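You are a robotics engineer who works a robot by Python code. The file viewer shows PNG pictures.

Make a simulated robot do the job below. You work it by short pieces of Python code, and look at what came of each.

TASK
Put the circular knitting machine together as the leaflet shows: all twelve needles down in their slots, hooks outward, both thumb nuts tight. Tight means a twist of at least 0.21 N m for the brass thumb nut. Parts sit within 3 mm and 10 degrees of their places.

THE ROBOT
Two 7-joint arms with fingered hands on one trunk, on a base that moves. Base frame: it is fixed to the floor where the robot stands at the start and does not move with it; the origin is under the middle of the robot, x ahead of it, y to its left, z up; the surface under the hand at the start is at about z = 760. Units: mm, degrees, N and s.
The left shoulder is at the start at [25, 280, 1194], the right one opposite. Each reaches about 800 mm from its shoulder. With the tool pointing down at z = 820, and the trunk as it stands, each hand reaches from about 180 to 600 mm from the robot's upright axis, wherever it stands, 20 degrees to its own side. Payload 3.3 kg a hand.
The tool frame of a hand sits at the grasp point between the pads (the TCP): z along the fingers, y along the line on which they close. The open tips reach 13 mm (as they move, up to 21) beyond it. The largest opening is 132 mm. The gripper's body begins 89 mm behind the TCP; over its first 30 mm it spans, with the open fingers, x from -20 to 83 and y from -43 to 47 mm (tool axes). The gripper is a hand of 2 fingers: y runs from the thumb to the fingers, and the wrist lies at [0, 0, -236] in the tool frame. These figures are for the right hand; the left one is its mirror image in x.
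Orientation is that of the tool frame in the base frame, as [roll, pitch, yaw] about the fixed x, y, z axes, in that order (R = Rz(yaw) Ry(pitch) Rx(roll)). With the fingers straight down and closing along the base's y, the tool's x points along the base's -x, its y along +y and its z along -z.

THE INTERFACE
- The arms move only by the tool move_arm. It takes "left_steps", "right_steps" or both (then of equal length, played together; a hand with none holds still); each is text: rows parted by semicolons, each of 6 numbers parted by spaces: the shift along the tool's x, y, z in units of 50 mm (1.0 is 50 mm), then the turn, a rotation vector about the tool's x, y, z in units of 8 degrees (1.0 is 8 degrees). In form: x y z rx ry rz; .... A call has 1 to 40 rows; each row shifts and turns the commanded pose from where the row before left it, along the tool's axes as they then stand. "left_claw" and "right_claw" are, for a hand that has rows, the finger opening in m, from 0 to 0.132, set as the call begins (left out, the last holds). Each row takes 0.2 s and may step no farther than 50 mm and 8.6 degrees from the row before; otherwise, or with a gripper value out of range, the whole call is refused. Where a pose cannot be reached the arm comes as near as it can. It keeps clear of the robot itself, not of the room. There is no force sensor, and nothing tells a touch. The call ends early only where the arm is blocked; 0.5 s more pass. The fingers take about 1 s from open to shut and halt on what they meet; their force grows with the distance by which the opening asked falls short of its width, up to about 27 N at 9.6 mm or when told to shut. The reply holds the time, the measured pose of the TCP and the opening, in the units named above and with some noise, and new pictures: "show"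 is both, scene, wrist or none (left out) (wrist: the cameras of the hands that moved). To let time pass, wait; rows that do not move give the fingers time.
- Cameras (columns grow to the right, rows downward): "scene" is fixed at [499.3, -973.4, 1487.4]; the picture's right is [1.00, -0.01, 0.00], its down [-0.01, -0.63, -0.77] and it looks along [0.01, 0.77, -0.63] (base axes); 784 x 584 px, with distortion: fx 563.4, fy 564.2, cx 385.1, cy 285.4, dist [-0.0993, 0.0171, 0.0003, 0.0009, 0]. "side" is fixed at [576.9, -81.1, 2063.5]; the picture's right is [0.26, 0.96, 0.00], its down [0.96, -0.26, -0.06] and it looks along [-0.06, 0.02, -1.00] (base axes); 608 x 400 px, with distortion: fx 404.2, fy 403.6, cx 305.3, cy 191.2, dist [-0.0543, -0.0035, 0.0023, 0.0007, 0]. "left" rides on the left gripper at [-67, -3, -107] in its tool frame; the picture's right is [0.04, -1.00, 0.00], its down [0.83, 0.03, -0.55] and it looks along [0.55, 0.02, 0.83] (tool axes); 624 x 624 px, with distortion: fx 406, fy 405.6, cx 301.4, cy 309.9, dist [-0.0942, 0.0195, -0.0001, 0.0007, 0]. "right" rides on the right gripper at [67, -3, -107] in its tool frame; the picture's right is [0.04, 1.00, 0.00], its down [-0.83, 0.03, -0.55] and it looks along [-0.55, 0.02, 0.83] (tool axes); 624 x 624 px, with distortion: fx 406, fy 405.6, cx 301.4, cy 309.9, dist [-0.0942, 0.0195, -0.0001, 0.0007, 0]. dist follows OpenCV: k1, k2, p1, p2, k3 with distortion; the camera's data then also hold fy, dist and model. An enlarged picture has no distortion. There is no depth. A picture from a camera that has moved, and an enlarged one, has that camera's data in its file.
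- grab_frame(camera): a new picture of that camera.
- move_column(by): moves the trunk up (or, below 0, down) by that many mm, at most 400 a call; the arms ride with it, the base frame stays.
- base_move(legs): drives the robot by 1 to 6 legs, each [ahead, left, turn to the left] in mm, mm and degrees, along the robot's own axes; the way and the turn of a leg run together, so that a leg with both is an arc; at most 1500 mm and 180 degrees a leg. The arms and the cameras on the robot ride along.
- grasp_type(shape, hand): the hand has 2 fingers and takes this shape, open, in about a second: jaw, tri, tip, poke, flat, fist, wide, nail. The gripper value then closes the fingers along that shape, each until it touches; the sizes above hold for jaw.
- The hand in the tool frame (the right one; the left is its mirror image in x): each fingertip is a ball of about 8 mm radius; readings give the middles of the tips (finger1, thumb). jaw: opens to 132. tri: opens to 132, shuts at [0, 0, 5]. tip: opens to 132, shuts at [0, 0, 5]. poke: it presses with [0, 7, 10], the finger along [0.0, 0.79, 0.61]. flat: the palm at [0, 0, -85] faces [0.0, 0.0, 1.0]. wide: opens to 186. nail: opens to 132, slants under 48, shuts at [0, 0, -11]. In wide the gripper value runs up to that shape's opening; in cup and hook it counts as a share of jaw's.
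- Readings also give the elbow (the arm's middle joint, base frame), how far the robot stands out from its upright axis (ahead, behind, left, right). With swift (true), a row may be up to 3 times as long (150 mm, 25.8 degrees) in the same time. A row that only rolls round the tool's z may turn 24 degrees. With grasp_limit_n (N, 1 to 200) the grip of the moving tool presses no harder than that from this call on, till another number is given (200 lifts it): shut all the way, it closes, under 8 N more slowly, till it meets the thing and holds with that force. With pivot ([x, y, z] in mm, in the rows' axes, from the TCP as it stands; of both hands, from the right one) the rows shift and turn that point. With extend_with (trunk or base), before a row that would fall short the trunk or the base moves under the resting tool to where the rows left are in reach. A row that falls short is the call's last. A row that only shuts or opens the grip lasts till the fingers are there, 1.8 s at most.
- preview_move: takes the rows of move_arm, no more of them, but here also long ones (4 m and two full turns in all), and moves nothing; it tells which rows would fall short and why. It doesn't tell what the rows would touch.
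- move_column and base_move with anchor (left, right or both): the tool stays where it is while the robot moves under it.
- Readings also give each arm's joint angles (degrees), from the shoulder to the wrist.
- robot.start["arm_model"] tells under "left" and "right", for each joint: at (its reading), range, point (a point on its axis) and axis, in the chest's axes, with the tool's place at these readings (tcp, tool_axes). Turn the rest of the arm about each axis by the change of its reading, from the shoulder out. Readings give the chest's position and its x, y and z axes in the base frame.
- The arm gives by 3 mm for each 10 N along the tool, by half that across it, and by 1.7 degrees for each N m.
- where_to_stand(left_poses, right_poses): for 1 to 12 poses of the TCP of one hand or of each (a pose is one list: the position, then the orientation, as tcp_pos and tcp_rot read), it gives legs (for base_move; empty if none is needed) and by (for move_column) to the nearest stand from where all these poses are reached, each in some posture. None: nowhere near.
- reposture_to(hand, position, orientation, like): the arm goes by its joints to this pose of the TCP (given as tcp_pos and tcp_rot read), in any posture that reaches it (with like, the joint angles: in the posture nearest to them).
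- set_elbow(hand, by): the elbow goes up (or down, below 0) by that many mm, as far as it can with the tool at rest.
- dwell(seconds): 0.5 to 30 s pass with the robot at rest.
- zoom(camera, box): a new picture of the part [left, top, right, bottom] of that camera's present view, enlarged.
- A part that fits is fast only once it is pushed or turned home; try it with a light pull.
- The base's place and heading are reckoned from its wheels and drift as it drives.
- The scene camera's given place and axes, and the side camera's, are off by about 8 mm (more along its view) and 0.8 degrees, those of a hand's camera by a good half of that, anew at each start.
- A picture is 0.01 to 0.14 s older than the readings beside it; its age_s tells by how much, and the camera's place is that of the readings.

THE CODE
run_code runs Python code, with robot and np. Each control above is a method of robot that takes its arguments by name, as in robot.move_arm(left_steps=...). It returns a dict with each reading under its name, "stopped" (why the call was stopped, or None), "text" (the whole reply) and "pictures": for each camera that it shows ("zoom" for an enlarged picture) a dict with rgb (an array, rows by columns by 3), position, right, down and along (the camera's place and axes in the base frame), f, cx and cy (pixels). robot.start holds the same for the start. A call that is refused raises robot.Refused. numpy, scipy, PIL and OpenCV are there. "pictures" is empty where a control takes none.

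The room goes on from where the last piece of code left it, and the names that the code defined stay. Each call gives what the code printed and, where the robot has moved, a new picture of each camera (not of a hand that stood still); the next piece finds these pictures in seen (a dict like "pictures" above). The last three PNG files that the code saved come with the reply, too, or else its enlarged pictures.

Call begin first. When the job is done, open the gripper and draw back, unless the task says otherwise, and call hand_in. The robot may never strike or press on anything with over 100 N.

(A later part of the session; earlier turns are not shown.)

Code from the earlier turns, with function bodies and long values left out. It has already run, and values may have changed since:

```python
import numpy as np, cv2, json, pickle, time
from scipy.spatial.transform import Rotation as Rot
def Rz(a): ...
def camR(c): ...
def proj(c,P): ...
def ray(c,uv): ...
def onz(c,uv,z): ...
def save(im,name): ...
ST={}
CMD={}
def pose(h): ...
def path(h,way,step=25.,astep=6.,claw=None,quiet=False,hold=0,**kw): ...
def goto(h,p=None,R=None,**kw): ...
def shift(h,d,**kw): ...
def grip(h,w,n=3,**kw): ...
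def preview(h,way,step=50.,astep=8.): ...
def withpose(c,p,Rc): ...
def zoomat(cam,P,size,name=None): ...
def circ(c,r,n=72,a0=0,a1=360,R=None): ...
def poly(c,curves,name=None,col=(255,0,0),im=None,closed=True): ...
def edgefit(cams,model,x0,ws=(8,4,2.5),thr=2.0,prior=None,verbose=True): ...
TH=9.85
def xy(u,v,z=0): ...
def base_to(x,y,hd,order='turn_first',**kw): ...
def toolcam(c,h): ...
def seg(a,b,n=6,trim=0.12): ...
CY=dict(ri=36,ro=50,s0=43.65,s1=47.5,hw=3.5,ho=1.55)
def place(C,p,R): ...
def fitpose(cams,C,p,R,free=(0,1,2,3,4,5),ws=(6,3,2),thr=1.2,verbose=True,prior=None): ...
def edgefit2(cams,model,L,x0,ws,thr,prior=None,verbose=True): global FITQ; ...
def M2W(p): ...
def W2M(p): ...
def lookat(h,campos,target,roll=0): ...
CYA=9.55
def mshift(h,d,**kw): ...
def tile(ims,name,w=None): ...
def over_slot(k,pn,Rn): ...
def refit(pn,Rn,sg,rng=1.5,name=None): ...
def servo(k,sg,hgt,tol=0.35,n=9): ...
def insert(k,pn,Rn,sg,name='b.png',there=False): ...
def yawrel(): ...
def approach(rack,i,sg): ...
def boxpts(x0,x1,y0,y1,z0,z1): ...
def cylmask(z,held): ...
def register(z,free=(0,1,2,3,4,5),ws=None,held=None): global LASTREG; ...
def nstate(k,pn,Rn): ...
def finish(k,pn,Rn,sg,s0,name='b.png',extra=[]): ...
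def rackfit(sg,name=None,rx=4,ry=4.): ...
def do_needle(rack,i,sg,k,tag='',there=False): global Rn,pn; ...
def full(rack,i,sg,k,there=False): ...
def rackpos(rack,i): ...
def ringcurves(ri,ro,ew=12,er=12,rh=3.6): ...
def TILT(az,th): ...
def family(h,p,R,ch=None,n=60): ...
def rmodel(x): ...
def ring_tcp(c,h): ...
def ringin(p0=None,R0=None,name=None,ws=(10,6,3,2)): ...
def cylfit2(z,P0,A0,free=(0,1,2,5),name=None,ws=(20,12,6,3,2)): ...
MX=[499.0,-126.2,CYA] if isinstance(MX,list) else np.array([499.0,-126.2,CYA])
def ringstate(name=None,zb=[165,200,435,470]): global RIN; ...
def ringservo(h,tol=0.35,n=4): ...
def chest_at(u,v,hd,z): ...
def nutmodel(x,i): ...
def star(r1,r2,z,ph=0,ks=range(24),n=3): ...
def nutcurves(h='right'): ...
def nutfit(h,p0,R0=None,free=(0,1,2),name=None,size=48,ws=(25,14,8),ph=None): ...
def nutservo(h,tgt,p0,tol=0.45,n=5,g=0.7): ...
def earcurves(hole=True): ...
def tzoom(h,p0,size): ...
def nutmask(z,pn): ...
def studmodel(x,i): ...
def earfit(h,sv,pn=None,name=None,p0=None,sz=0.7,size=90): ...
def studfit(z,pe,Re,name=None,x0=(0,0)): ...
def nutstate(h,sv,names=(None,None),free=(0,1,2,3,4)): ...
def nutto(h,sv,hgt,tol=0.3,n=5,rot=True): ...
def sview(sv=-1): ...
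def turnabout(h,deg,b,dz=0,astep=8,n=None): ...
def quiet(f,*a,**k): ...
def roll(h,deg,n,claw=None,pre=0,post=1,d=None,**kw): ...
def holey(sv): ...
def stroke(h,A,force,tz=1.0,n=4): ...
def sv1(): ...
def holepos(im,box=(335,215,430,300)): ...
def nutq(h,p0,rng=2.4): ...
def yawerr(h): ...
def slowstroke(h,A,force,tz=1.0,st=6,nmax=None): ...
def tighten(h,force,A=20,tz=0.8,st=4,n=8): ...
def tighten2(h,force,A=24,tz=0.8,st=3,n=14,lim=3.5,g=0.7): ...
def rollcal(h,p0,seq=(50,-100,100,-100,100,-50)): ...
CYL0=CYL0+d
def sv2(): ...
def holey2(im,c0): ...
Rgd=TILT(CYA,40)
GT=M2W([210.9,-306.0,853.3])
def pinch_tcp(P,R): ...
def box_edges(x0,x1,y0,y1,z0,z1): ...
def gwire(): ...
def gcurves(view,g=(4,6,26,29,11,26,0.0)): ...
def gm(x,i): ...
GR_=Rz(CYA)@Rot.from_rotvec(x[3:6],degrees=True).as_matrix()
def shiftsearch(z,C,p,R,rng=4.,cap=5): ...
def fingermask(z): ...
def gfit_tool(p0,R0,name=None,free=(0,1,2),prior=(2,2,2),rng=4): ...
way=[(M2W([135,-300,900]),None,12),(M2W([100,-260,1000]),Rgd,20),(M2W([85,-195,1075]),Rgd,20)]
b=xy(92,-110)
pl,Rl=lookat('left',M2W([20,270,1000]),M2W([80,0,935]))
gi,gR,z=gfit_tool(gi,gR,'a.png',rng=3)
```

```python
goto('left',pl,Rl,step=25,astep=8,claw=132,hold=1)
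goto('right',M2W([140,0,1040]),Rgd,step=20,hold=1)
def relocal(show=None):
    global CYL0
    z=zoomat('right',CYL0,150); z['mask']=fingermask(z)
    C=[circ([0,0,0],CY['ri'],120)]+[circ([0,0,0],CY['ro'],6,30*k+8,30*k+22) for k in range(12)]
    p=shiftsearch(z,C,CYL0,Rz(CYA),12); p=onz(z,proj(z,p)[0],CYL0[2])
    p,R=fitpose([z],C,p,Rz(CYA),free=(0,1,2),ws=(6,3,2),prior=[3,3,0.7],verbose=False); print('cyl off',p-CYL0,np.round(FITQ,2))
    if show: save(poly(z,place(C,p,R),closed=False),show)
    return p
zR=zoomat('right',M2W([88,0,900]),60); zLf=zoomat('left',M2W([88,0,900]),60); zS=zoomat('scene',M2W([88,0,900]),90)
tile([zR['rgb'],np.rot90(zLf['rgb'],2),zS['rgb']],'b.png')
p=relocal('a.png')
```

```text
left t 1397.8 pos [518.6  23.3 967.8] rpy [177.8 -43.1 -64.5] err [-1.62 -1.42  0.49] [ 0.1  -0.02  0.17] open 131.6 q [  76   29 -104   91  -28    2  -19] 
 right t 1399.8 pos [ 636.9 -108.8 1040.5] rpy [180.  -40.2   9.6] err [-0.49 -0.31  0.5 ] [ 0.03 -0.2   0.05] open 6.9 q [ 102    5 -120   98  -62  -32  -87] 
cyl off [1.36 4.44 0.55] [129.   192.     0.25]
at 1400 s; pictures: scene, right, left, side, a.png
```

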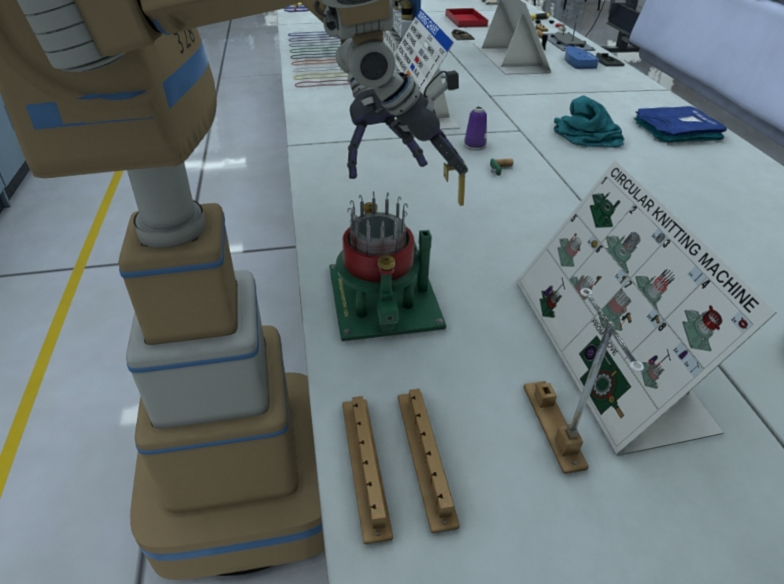

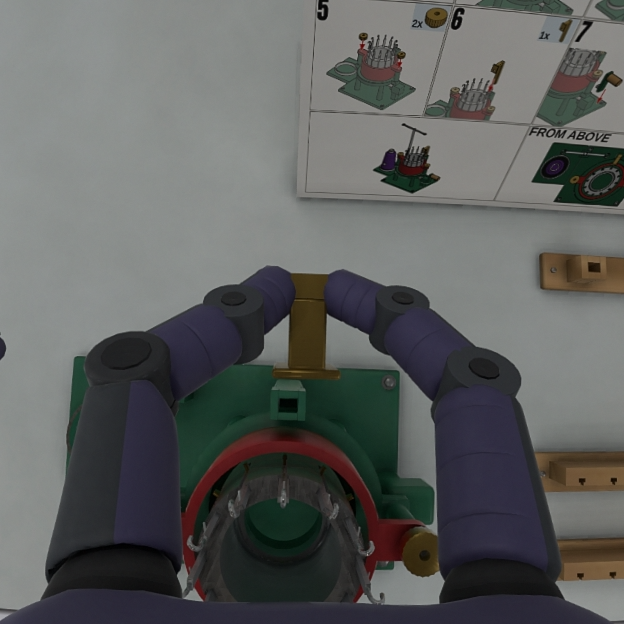

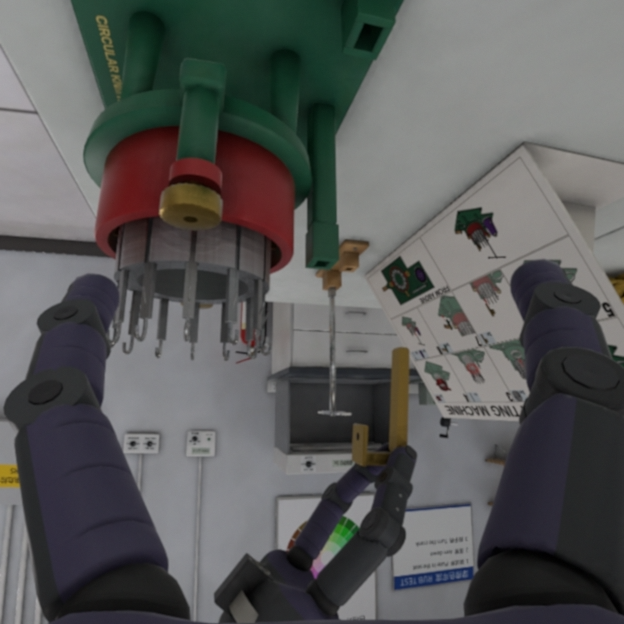

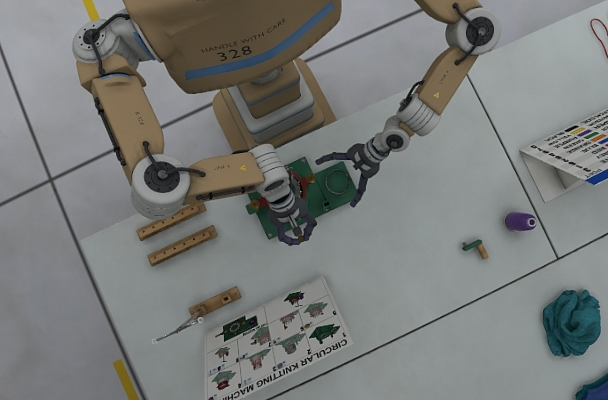

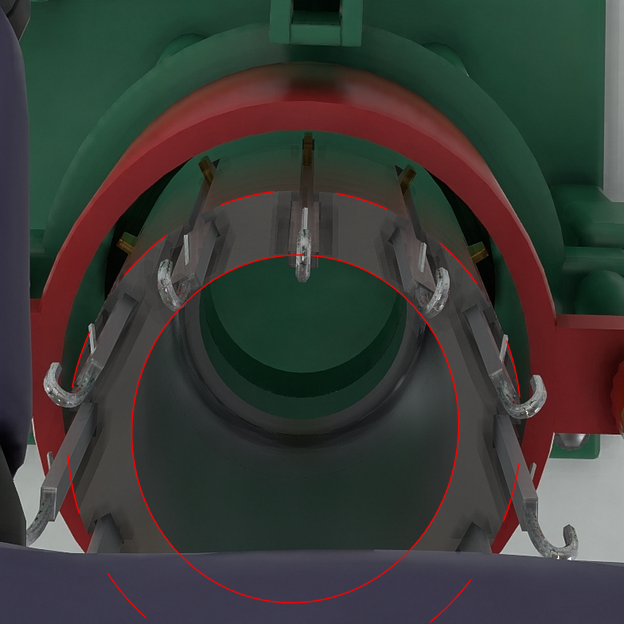

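```python
d=p-CYL0; d[2]=0; CYL0=CYL0+d; MX[:2]+=d[:2]
tile([zR['rgb'],np.rot90(zLf['rgb'],2),zS['rgb'][:,150:650]],'a.png')
pt,Rt=pose('right'); gtop=pt+Rt@gi
zLg=zoomat('left',gtop-[0,0,40],110); zSg=zoomat('scene',gtop-[0,0,40],130)
tile([np.rot90(zLg['rgb'],2),zSg['rgb']],'b.png')
```

```text
at 1400 s; pictures: a.png, b.png
```

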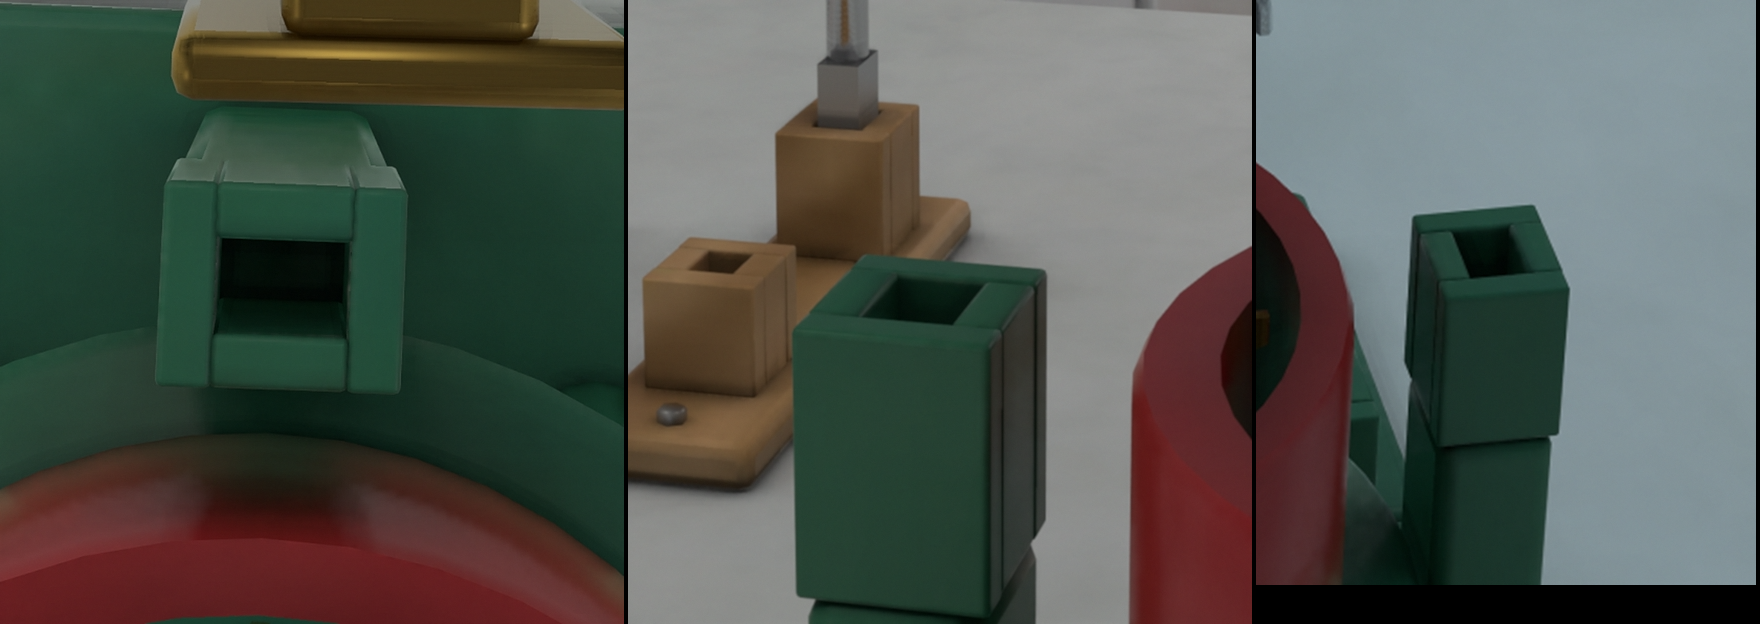

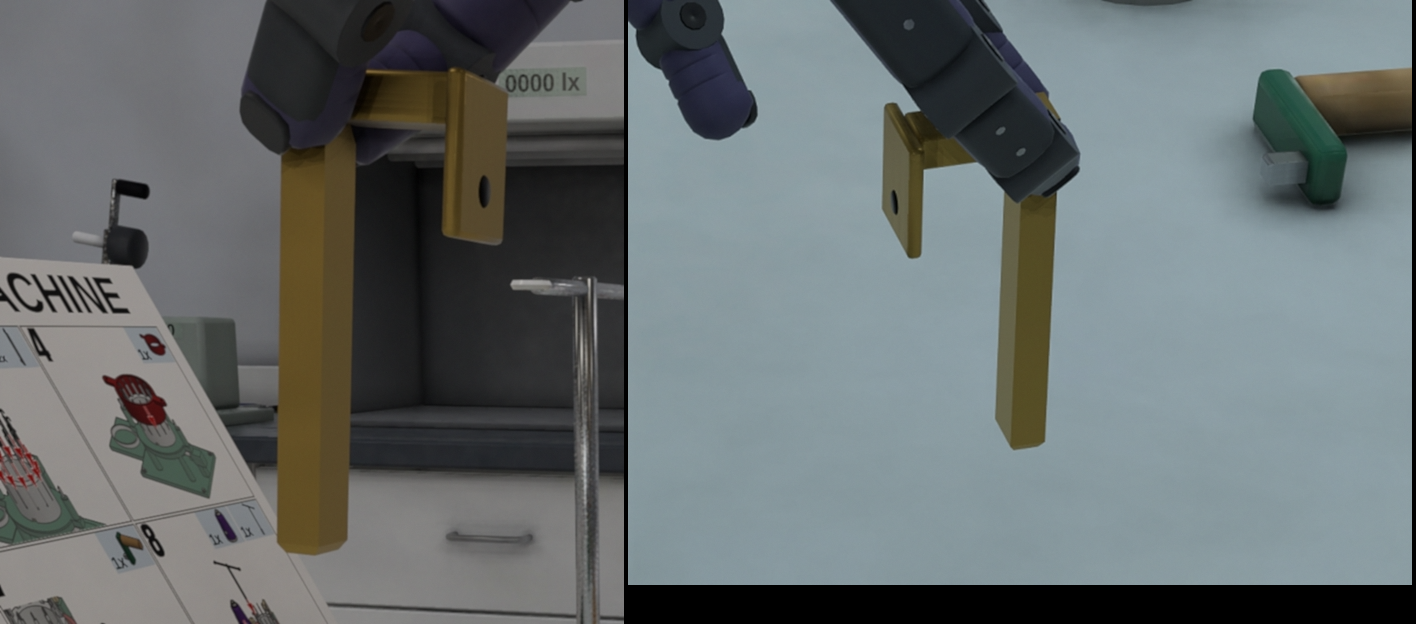

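```python
src='''
def vedges(b,camp,trim=0.08,dens=1.0,skip=()):
    """edges of box b=(x0,x1,y0,y1,z0,z1) seen from camp (in the box's frame)"""
    lo=np.array(b[0::2],float); hi=np.array(b[1::2],float); E=[]
    vis=lambda ax,s:(camp[ax]>hi[ax]) if s else (camp[ax]<lo[ax])
    for ax in range(3):
        a1,a2=[i for i in range(3) if i!=ax]
        for s1 in (0,1):
            for s2 in (0,1):
                if not(vis(a1,s1) or vis(a2,s2)): continue
                if (a1,s1) in skip or (a2,s2) in skip: continue
                P=lo.copy(); P[a1]=(lo,hi)[s1][a1]; P[a2]=(lo,hi)[s2][a2]; Q=P.copy(); Q[ax]=hi[ax]
                E.append(seg(P,Q,int(np.clip((hi[ax]-lo[ax])*dens,4,30)),trim))
    return E
def rect(a,b,z=0,n=8): return [seg([a,-b,z],[a,b,z],n),seg([-a,-b,z],[-a,b,z],n),seg([-a,b,z],[a,b,z],n),seg([-a,-b,z],[a,-b,z],n)]
def mcam(c):
    """camera in the machine frame"""
    return withpose(c,W2M(c['position']),Rz(CYA).T@camR(c).T)
def xcam(c,x,piv):
    """camera after a shift x[:3] and a turn x[3:6] about piv"""
    D=Rot.from_rotvec(x[3:6],degrees=True).as_matrix(); return withpose(c,piv+D@(np.array(c['position'])-piv)+x[:3],D@camR(c).T)
def sockcurves(camp,g=(4.5,6.5,9.5,11.5,30)):
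    return rect(g[0],g[1])+vedges((-g[2],g[2],-g[3],g[3],-g[4],0),camp)
'''
open('lib26.py','w').write(src); exec(src)
SP=np.array([88.,0,900.])
cams=[mcam(zR),mcam(zLf),mcam(zS)]
# zR, zLf were taken before the frame update; the update only shifts the machine frame
P0=[]
for c in cams:
    C=sockcurves(c['position']-SP); P0.append(shiftsearch(c,C,SP,np.eye(3),14,cap=3)-SP)
print(P0)
def sm(x,i): return place(sockcurves(cams[i]['position']-SP,x[:5]),SP+x[5+3*i:8+3*i],np.eye(3))
def sm(x,i):
    a,b,A,B,h=x[:5]; C=rect(a,b); E=vedges((-9.5,9.5,-11.5,11.5,-30,0),cams[i]['position']-SP); C+=[e*[A/9.5,B/11.5,h/30] for e in E]
    return place(C,SP+x[5+3*i:8+3*i],np.eye(3))
x=edgefit(cams,sm,np.r_[4.5,6.5,9.5,11.5,30,np.concatenate(P0)],ws=(6,4,2.5),thr=0.8,prior=[1]*5+[1]*6+[3]*3)
ims=[poly(c,sm(x,i),closed=False) for i,c in enumerate(cams)]; tile([ims[0][:,100:500],np.rot90(ims[1],2)[:,100:500],ims[2][:,200:600]],'a.png')
```

```text
[array([-0.24, -1.15,  0.03]), array([-1.48, -1.11,  1.85]), array([-1.81,  2.89,  3.41])]
fit [ 4.48  6.19  9.42 11.56 29.5  -0.28 -1.21 -0.2  -1.14 -2.36  1.45 -2.58  0.37  4.88] n 593 med 0.58
at 1400 s; pictures: a.png
```

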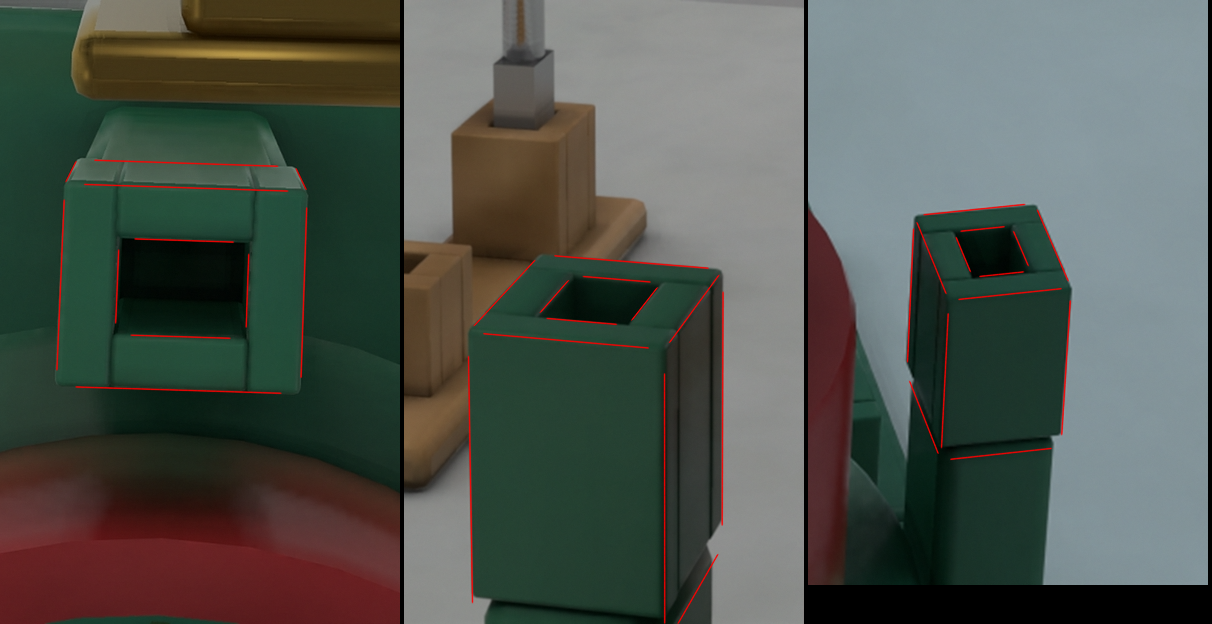

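```python
src='''
def pegfit(cams,SPo,sock,part,p,R,off,name=None,rng=3,ws=(5,3,2),prior=(3,3,3,3,3,1.5),rot180=(0,),rs=None):
    """cams in the machine frame; sock(camp), part(camp) give curves; p: part origin rel. socket origin SPo; off: per-camera shifts"""
    off=[np.array(o,float) for o in off]; SC=[sock(c['position']-SPo) for c in cams]
    for i,c in enumerate(cams):
        q=shiftsearch(c,SC[i],SPo+off[i],np.eye(3),rs or rng,cap=3); q,_=fitpose([c],SC[i],q,np.eye(3),free=(0,1,2),ws=(4,2.5),thr=0.8,prior=[1,1,1],verbose=False); off[i]=q-SPo
    PC=[part(R.T@(c['position']-SPo-off[i]-p)) for i,c in enumerate(cams)]
    obs=[]
    for i,c in enumerate(cams):
        q=shiftsearch(c,PC[i],SPo+off[i]+p,R,rng,cap=4); obs.append((withpose(c,c['position']-SPo-off[i],camR(c).T),proj(c,q)[0]))
    A=np.eye(3)*0.02; b=A@p
    for c,uv in obs: o,v=ray(c,uv); M=np.eye(3)-np.outer(v,v); A=A+M; b=b+M@o
    p=np.linalg.solve(A,b)
    def m(x,i): return place(PC[i],SPo+off[i]+p+x[:3],Rot.from_rotvec(x[3:6],degrees=True).as_matrix()@R)
    x=edgefit(cams,m,np.zeros(6),ws=ws,thr=1.0,prior=list(prior),verbose=False)
    if name:
        ims=[poly(c,m(x,i)+place(SC[i],SPo+off[i],np.eye(3)),closed=False) for i,c in enumerate(cams)]
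        tile([(np.rot90(im,2) if i in rot180 else im)[:,im.shape[1]//2-230:im.shape[1]//2+230] for i,im in enumerate(ims)],name)
    return p+x[:3],Rot.from_rotvec(x[3:6],degrees=True).as_matrix()@R,off
'''
open('lib27.py','w').write(src); exec(src)
GL=84.
gsock=lambda cp:sockcurves(cp,(4.4,6.3,9.42,11.5,26))
def gpart(cp,z0=1.3): return vedges((-4,4,-6,6,z0,66),cp,trim=0.04,dens=0.5,skip=((2,1),))+vedges((-30,-27,-11,11,GL-26,GL-6),cp,trim=0.15,skip=((2,1),))
OFF=[x[8:11],x[11:14]]
pt,Rt=pose('right'); GIN=(gi+gR@[0,0,-GL],gR)
pf=W2M(pt+Rt@GIN[0]); print(pf)
shift('right',Rz(CYA)@(SP+[0,0,25]-pf)*[1,1,0],step=10,quiet=True); shift('right',[0,0,SP[2]+20-pf[2]],step=10,hold=1)
def gstate(p,R,name=None,**k):
    global OFF
    P=M2W(SP+[0,0,p[2]/2+25]); cams=[mcam(zoomat('left',P,135)),mcam(zoomat('scene',P,150))]
    p,R,OFF=pegfit(cams,SP,gsock,gpart,p,R,OFF,name,**k); a=Rot.from_matrix(R).as_rotvec(degrees=True)
    print('foot rel. socket',p,'turn',a,'tcp',W2M(pose('right')[0])); return p,R
pg,Rg_=gstate(np.array([0,0,20.]),np.eye(3),'a.png',rng=6,ws=(12,7,4,2.5),rs=3)
```

```text
[143.47  -5.17 956.23]
 right t 1402.9 pos [ 581.8 -112.4 1004.3] rpy [179.9 -40.2   9.6] err [-0.03  0.19  0.53] [-0.04 -0.21 -0.01] open 6.9 q [  97    1 -122  106  -69  -40  -72] 
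foot rel. socket [ 6.44  1.43 19.41] turn [ 1.45 -3.54  0.45] tcp [  82.46    1.21 1004.3 ]
at 1403 s; pictures: scene, right, side, a.png
```

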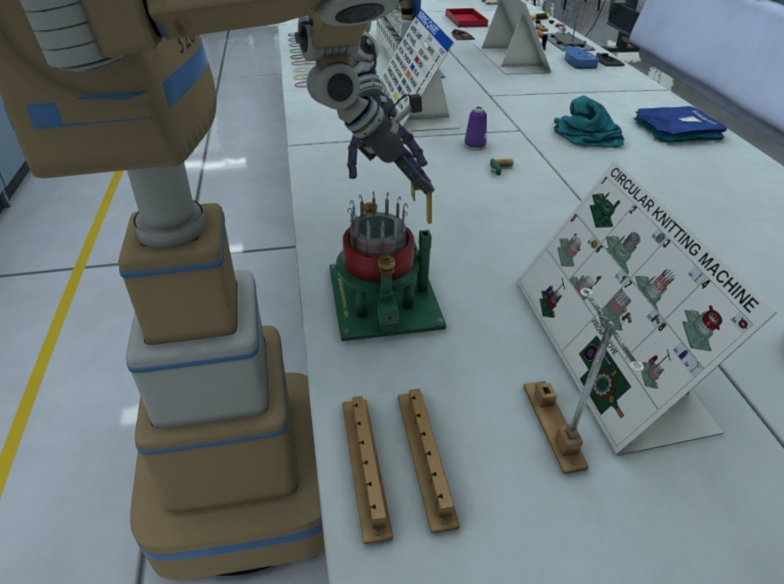

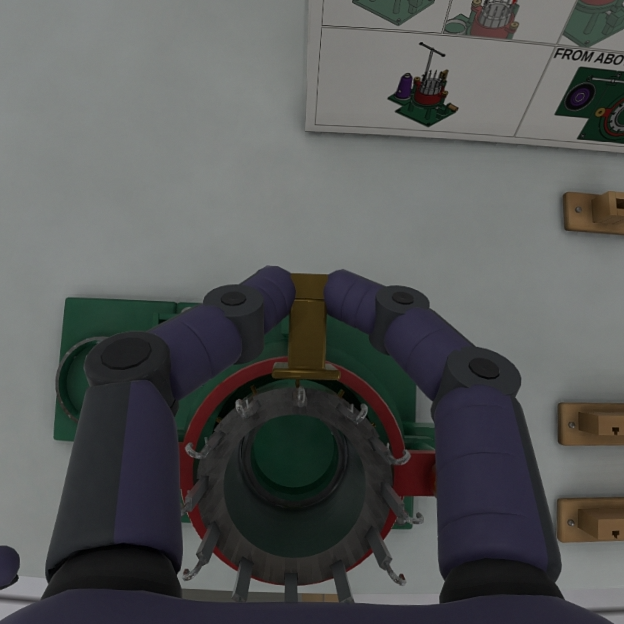

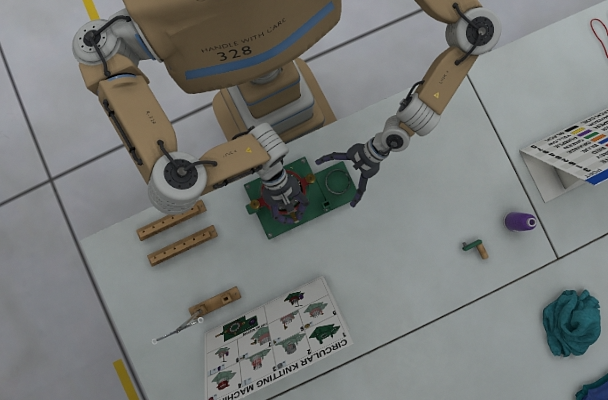

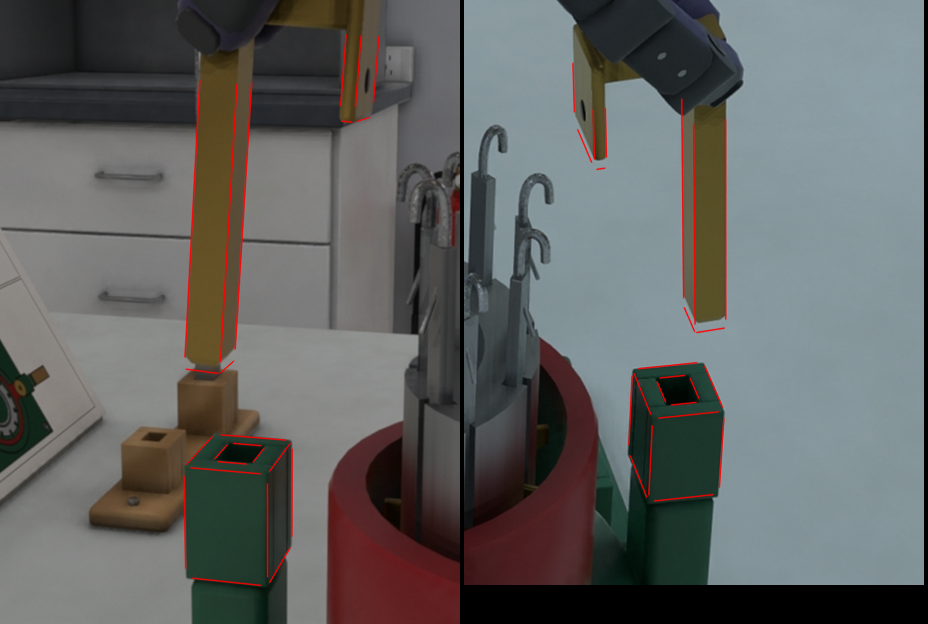

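```python
GL=81.
pg,Rg_=gstate(pg+[0,0,3],Rg_,None,rng=2.5,ws=(6,4,2.5),rs=2)
def pegmove(h,SPo,p,R,pd,g=1.0,rot=True,Rd=np.eye(3),**kw):
    """move the held part from (p,R) toward (pd,Rd), machine axes, relative to the socket at SPo"""
    pc,Rc=CMD[h]; pt,Rt=pose(h); M=Rz(CYA); pw=M2W(SPo+p); pin=Rt.T@(pw-pt)
    dR=M@(Rd@R.T)@M.T if rot else np.eye(3); R2=dR@Rc
    a=dict(step=5,astep=2,hold=1,quiet=True); a.update(kw)
    goto(h,pc+Rc@pin+g*(M@(np.array(pd,float)-p))-R2@pin,R2,**a); return p+g*(np.array(pd,float)-p),(Rd if rot else R)
pg,Rg_=pegmove('right',SP,pg,Rg_,[0,0,8])
pg,Rg_=gstate(pg,Rg_,'a.png',rng=2.5,ws=(6,4,2.5),rs=2)
```

```text
foot rel. socket [ 6.28  1.31 22.31] turn [ 1.53 -3.53  0.44] tcp [  82.46    1.21 1004.3 ]
foot rel. socket [0.3  1.99 8.46] turn [ 0.19 -0.29 -0.09] tcp [ 81.64   4.19 990.5 ]
at 1404 s; pictures: scene, right, side, a.png
```

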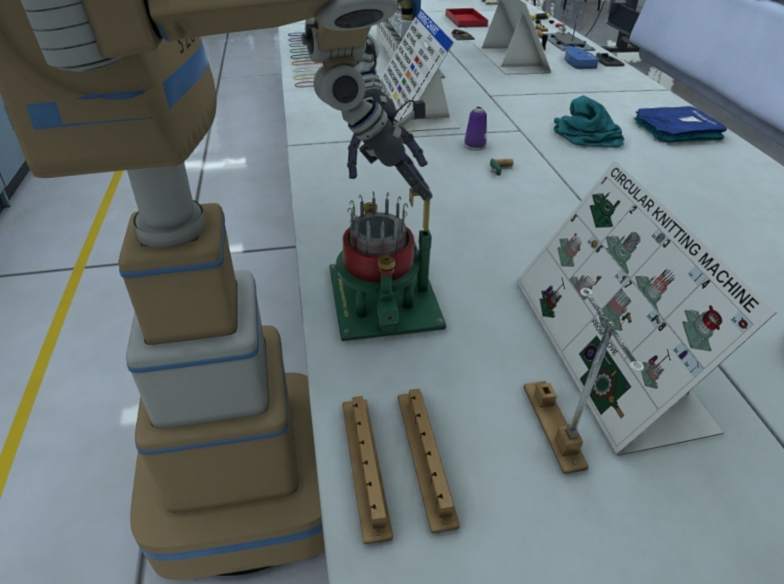

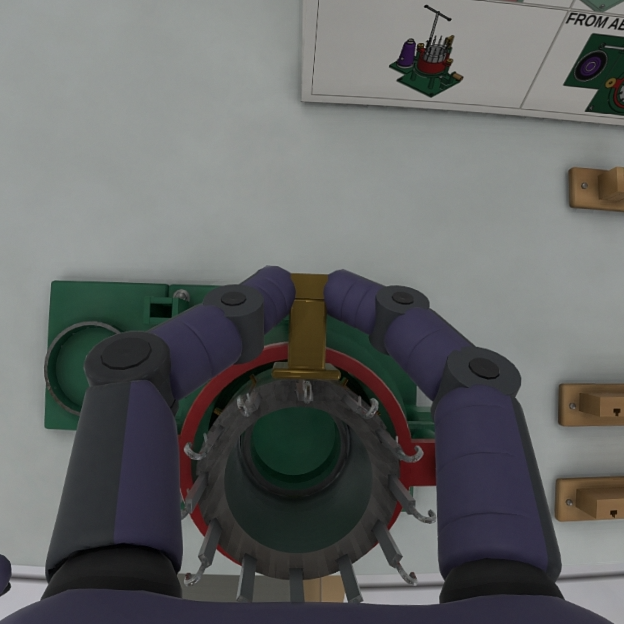

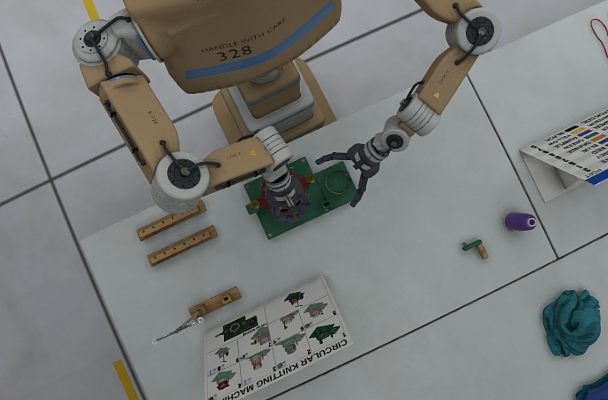

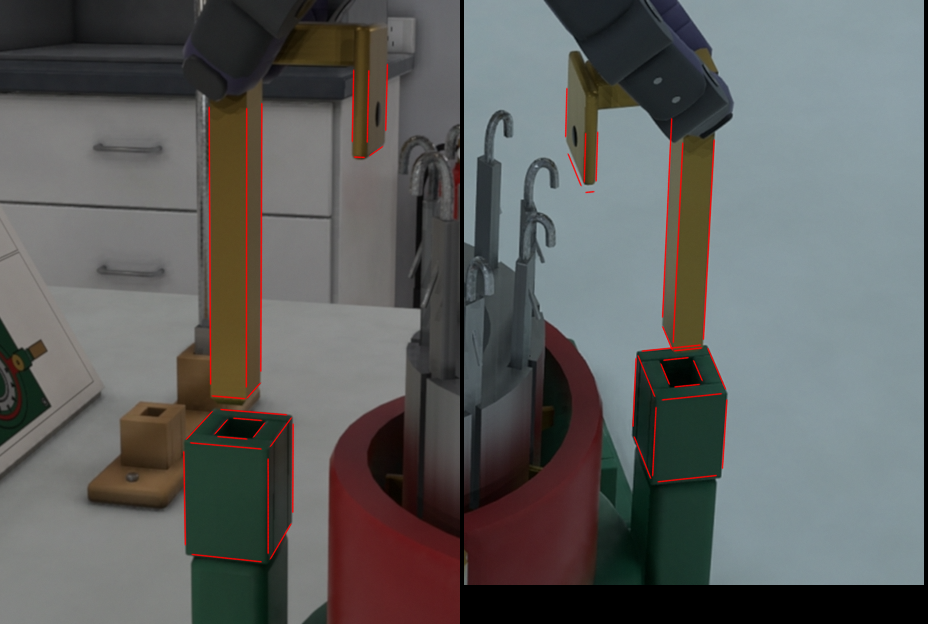

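```python
def gtopM():
    global gi
    pt,Rt=pose('right'); R0=Rt.T@Rz(CYA)@Rg_
    gi,R_,z=quiet(gfit_tool,gi,R0,None,free=(0,1,2,3,4,5),prior=(1,1,1,.3,.3,.3),rng=2)
    z=zoomat('right',CYL0,150); z['mask']=fingermask(z); tz=toolcam(z,'right'); Rt=camR(z).T@camR(tz); pt=z['position']-Rt@tz['position']
    C=[circ([0,0,0],CY['ri'],120)]+[circ([0,0,0],CY['ro'],6,30*k+8,30*k+22) for k in range(12)]
    p=shiftsearch(z,C,CYL0,Rz(CYA),4); p,R=fitpose([z],C,p,Rz(CYA),free=(0,1,2),ws=(6,3,2),prior=[3,3,1],verbose=False)
    T=W2M(pt+Rt@gi-(p-CYL0))-SP; print('  top rel. socket (right cam)',T,'cyl off',p-CYL0,'turn',Rot.from_matrix(Rz(CYA).T@Rt@R_).as_rotvec(degrees=True)); return T
T=gtopM()
for i in range(4):
    pg[1]=0.5*(pg[1]+T[1]+GL*np.radians(Rot.from_matrix(Rg_).as_rotvec(degrees=True)[0]))
    if np.abs(pg[:2]).max()<0.4 and pg[2]<4.2: break
    pg,Rg_=pegmove('right',SP,pg,Rg_,[0,0,3],g=1 if i==0 else 0.7,rot=False)
    pg,Rg_=gstate(pg,Rg_,'a.png',rng=2,ws=(5,3,2),rs=1.5); T=gtopM()
```

```text
top rel. socket (right cam) [-0.54  2.24 89.67] cyl off [-1.12 -0.49 -0.01] turn [ 0.34 -0.24 -0.  ]
foot rel. socket [-0.11 -0.77  3.71] turn [ 0.2  -0.05  0.22] tcp [ 81.62  -0.78 985.6 ]
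  top rel. socket (right cam) [-0.99 -1.11 85.46] cyl off [1.36 0.01 0.85] turn [-0.56 -0.01 -0.23]
foot rel. socket [ 0.8  -0.79  2.81] turn [ 0.06 -0.2   0.29] tcp [ 82.56   0.58 983.8 ]
  top rel. socket (right cam) [-0.24 -0.93 84.62] cyl off [ 0.66 -0.56  0.57] turn [-0.66 -0.29 -0.17]
foot rel. socket [-0.46 -0.8   3.24] turn [ 0.41 -0.32  0.28] tcp [ 79.76   0.85 985.1 ]
  top rel. socket (right cam) [-1.78 -0.81 84.85] cyl off [0.19 0.02 0.24] turn [-0.2  -0.27 -0.16]
foot rel. socket [-0.46 -0.03  2.5 ] turn [ 0.28 -0.22  0.28] tcp [ 80.88   1.47 985.  ]
  top rel. socket (right cam) [-1.33 -0.24 83.91] cyl off [1.06 1.29 0.1 ] turn [-0.45 -0.19 -0.26]
at 1406 s; pictures: scene, right, side, a.png
```

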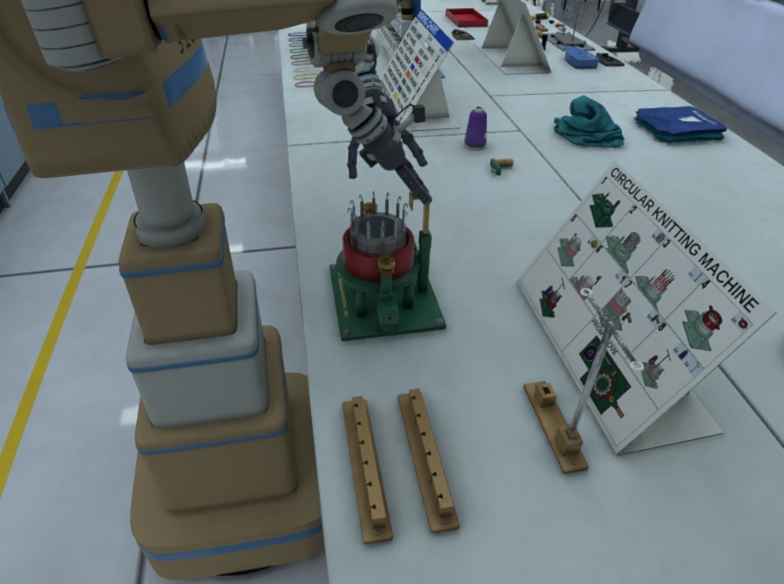

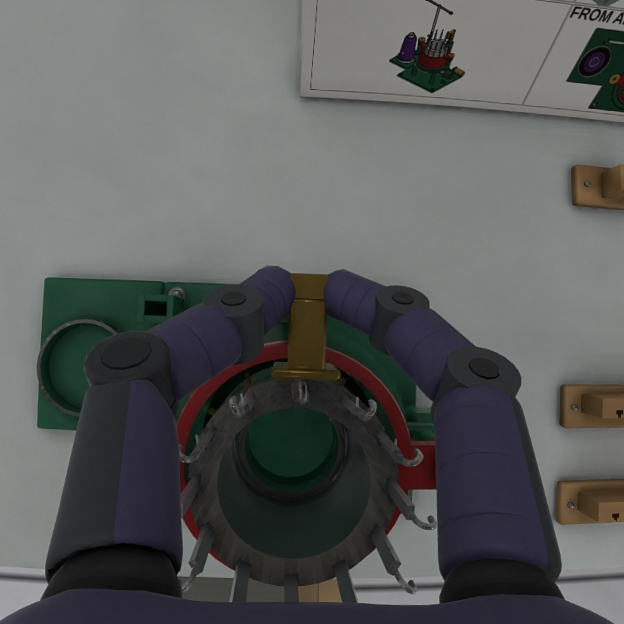

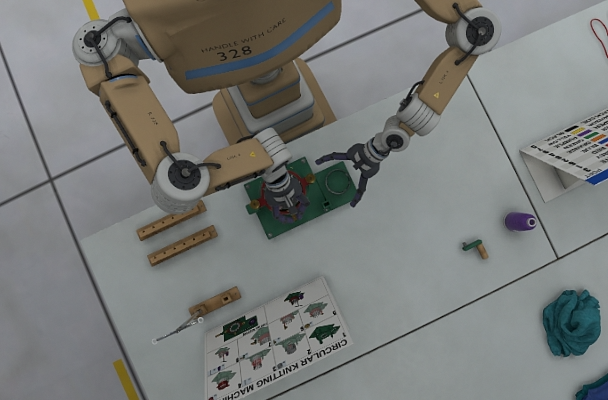

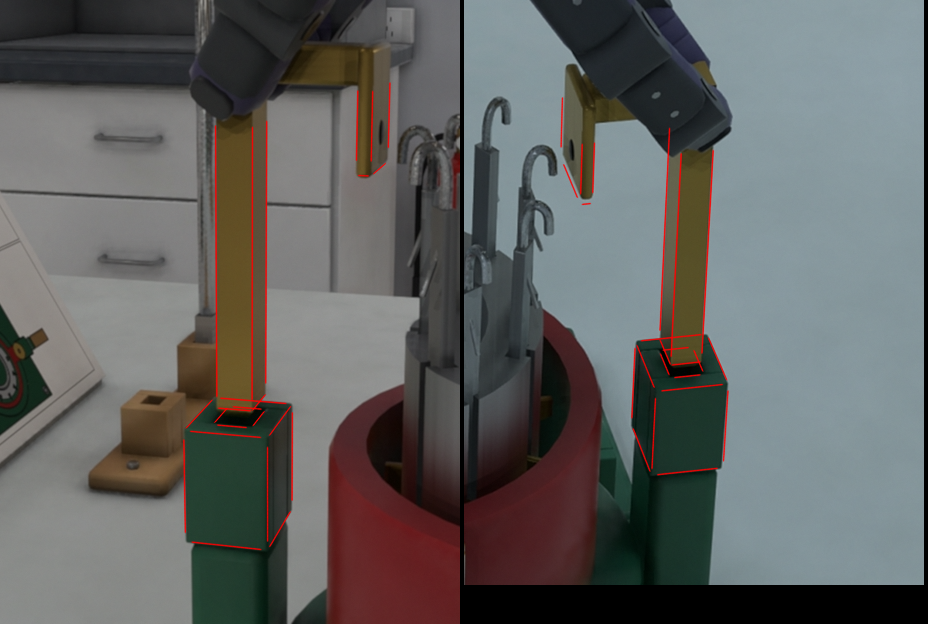

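```python
def gviews(name,size=110,zc=935):
    P=M2W([78,0,zc]); tile([np.rot90(zoomat('left',P,size)['rgb'],2),zoomat('scene',P,size*1.1)['rgb'][:,100:680]],name)
g0=gi.copy()
mshift('right',[0.3,0,-8.5],step=1.5,hold=1,quiet=True); T=gtopM(); print('in tool change',gi-g0); gviews('a.png',130,940)
```

```text
top rel. socket (right cam) [-0.96  0.03 75.81] cyl off [-0.56 -0.15 -0.08] turn [-0.54 -0.13 -0.19]
in tool change [ 0.01 -0.05 -0.03]
at 1408 s; pictures: scene, right, side, a.png
```

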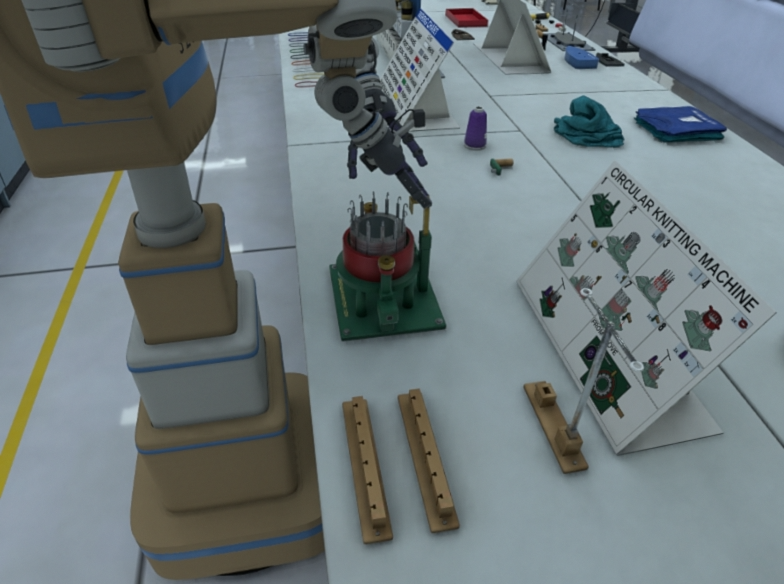

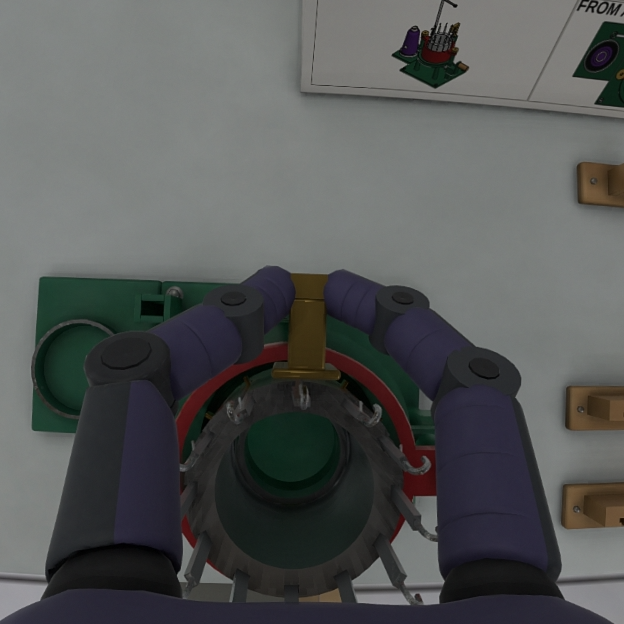

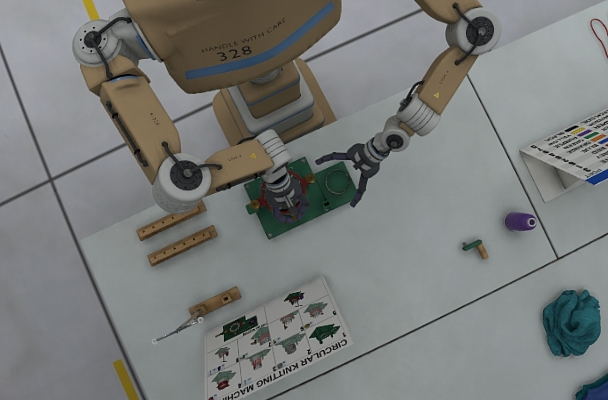

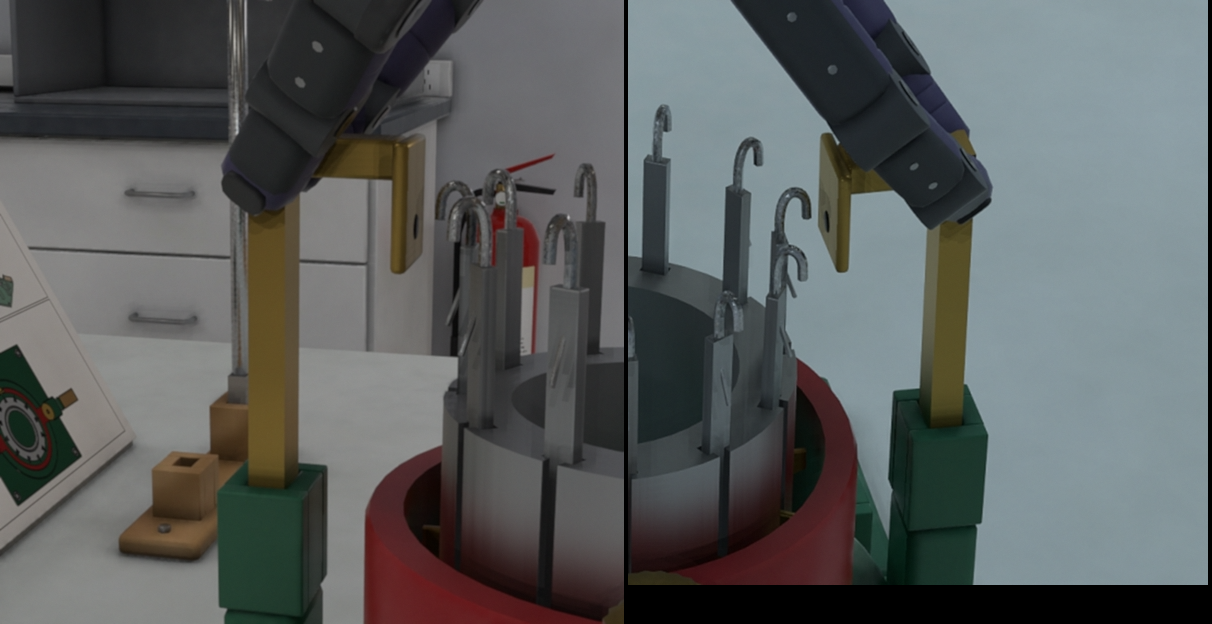

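```python
for dz in (8,6,3,2,2,2,2):
    mshift('right',[0.2*np.sign(-0.6-T[0]),-0.3*T[1],-dz],step=2,hold=1,quiet=True); T0=T; T=gtopM(); print('in tool change',gi-g0,'cmd z',CMD['right'][0][2],pose('right')[0][2])
    if np.abs(gi-g0).max()>0.7: break
gviews('a.png',130,935)
```

```text
top rel. socket (right cam) [-0.59  0.04 67.83] cyl off [0.16 0.16 0.03] turn [-0.39 -0.23 -0.2 ]
in tool change [ 0.12 -0.09 -0.23] cmd z 967.4859593480569 967.4
  top rel. socket (right cam) [-1.21  0.02 61.3 ] cyl off [ 1.27  0.27 -0.36] turn [ 0.07 -0.19 -0.01]
in tool change [ 0.1  -0.13 -0.19] cmd z 961.4859593480569 960.9
  top rel. socket (right cam) [-0.27 -0.28 59.2 ] cyl off [ 1.08 -0.63  0.36] turn [-0.43 -0.23 -0.18]
in tool change [ 0.06 -0.07 -0.1 ] cmd z 958.4859593480569 959.6
  top rel. socket (right cam) [ 0.3  -0.41 56.54] cyl off [0.49 0.27 1.26] turn [-0.24 -0.12 -0.07]
in tool change [ 0.19 -0.09 -0.25] cmd z 956.4859593480569 956.5
  top rel. socket (right cam) [-0.61 -0.14 55.38] cyl off [-0.65 -1.17 -0.39] turn [-0.51 -0.21 -0.11]
in tool change [ 0.12 -0.09 -0.22] cmd z 954.4859593480569 954.9
  top rel. socket (right cam) [-0.19 -0.03 55.46] cyl off [ 1.06  0.08 -0.08] turn [-0.5  -0.1  -0.17]
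in tool change [ 0.45 -0.17 -0.71] cmd z 952.4859593480569 956.0
at 1413 s; pictures: scene, right, side, a.png
```

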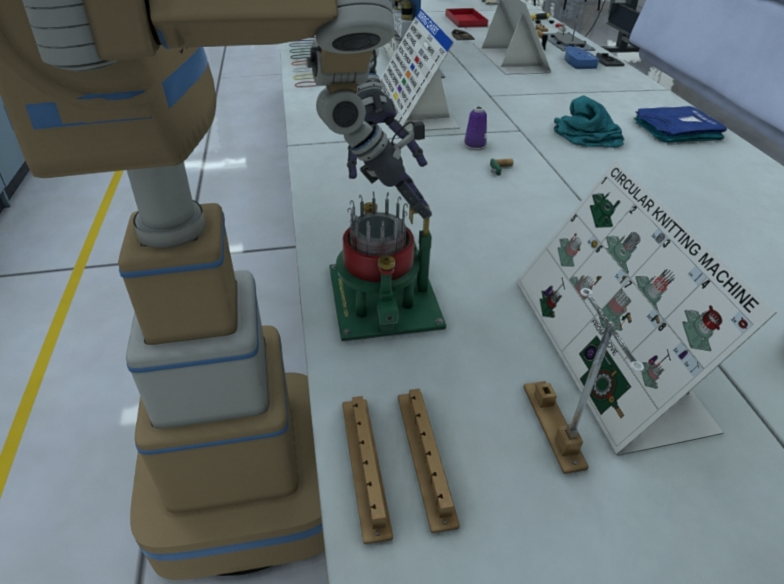

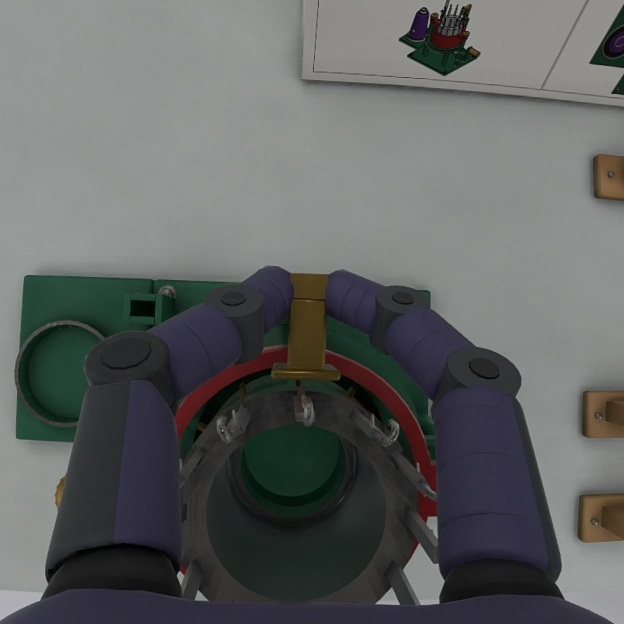

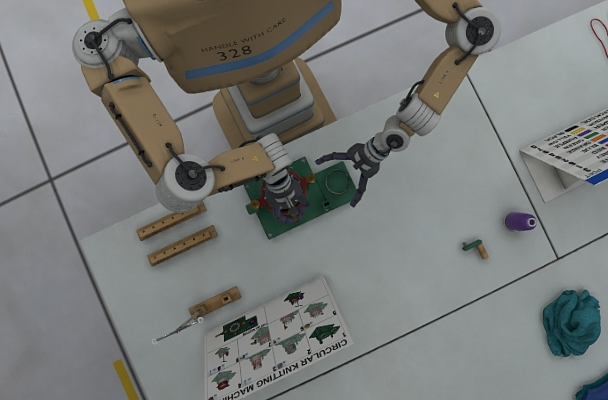

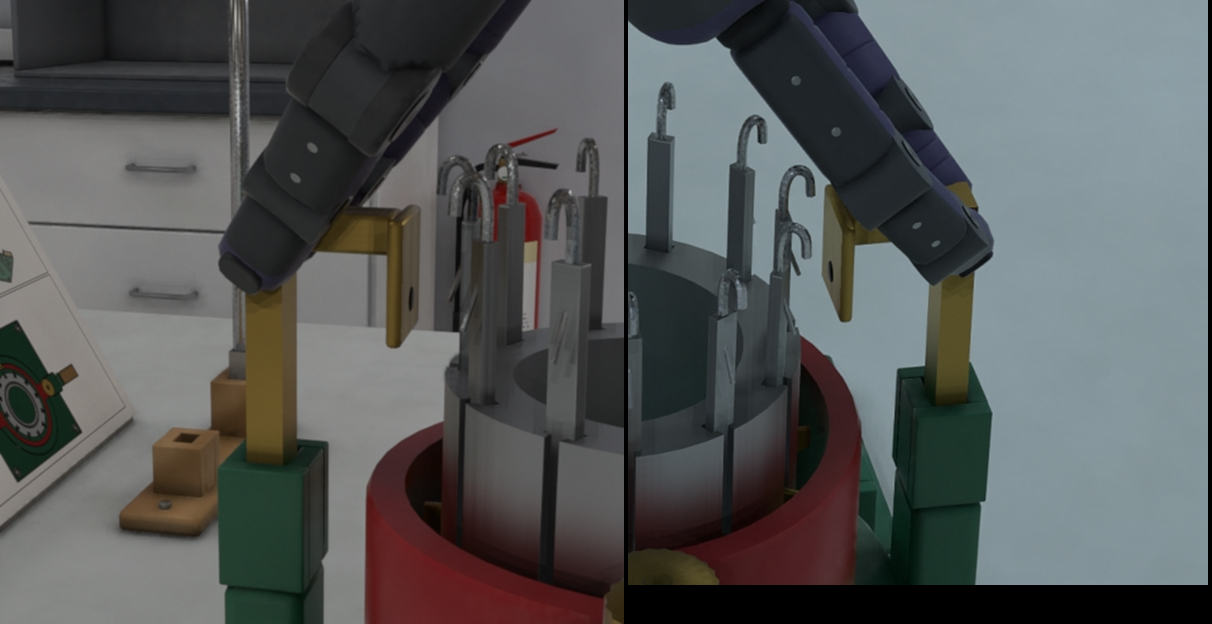

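```python
mshift('right',[0,0,-2.5],step=1.2,hold=2,quiet=True); T=gtopM(); print('in tool change',gi-g0,'cmd z',CMD['right'][0][2],pose('right')[0][2])
mshift('right',[0,0,3.5],step=2,hold=1,quiet=True)
grip('right',30,n=5,quiet=True)
mshift('right',[8,0,45],step=9,hold=1); mshift('right',[0,0,50],step=20,hold=1)
gviews('a.png',130,935)
```

```text
top rel. socket (right cam) [-0.01  0.29 55.35] cyl off [ 0.17  0.41 -0.19] turn [-0.01 -0.06 -0.22]
in tool change [ 0.89 -0.19 -1.47] cmd z 949.9859593480568 954.9
 right t 1419.1 pos [ 589.7 -113.1  997.3] rpy [178.4 -36.6  10.3] err [ 1.4  -2.03 -1.19] [ 0.27 -0.09  0.19] open 30.6 q [  98    1 -123  101  -65  -34  -77] 
 right t 1420.1 pos [ 588.5 -112.  1049.4] rpy [178.4 -36.6  10.3] err [ 0.2  -0.93  0.91] [ 0.27 -0.09  0.19] open 30.6 q [ 105    2 -118  106  -70  -28  -75]
at 1420 s; pictures: scene, right, side, a.png
```

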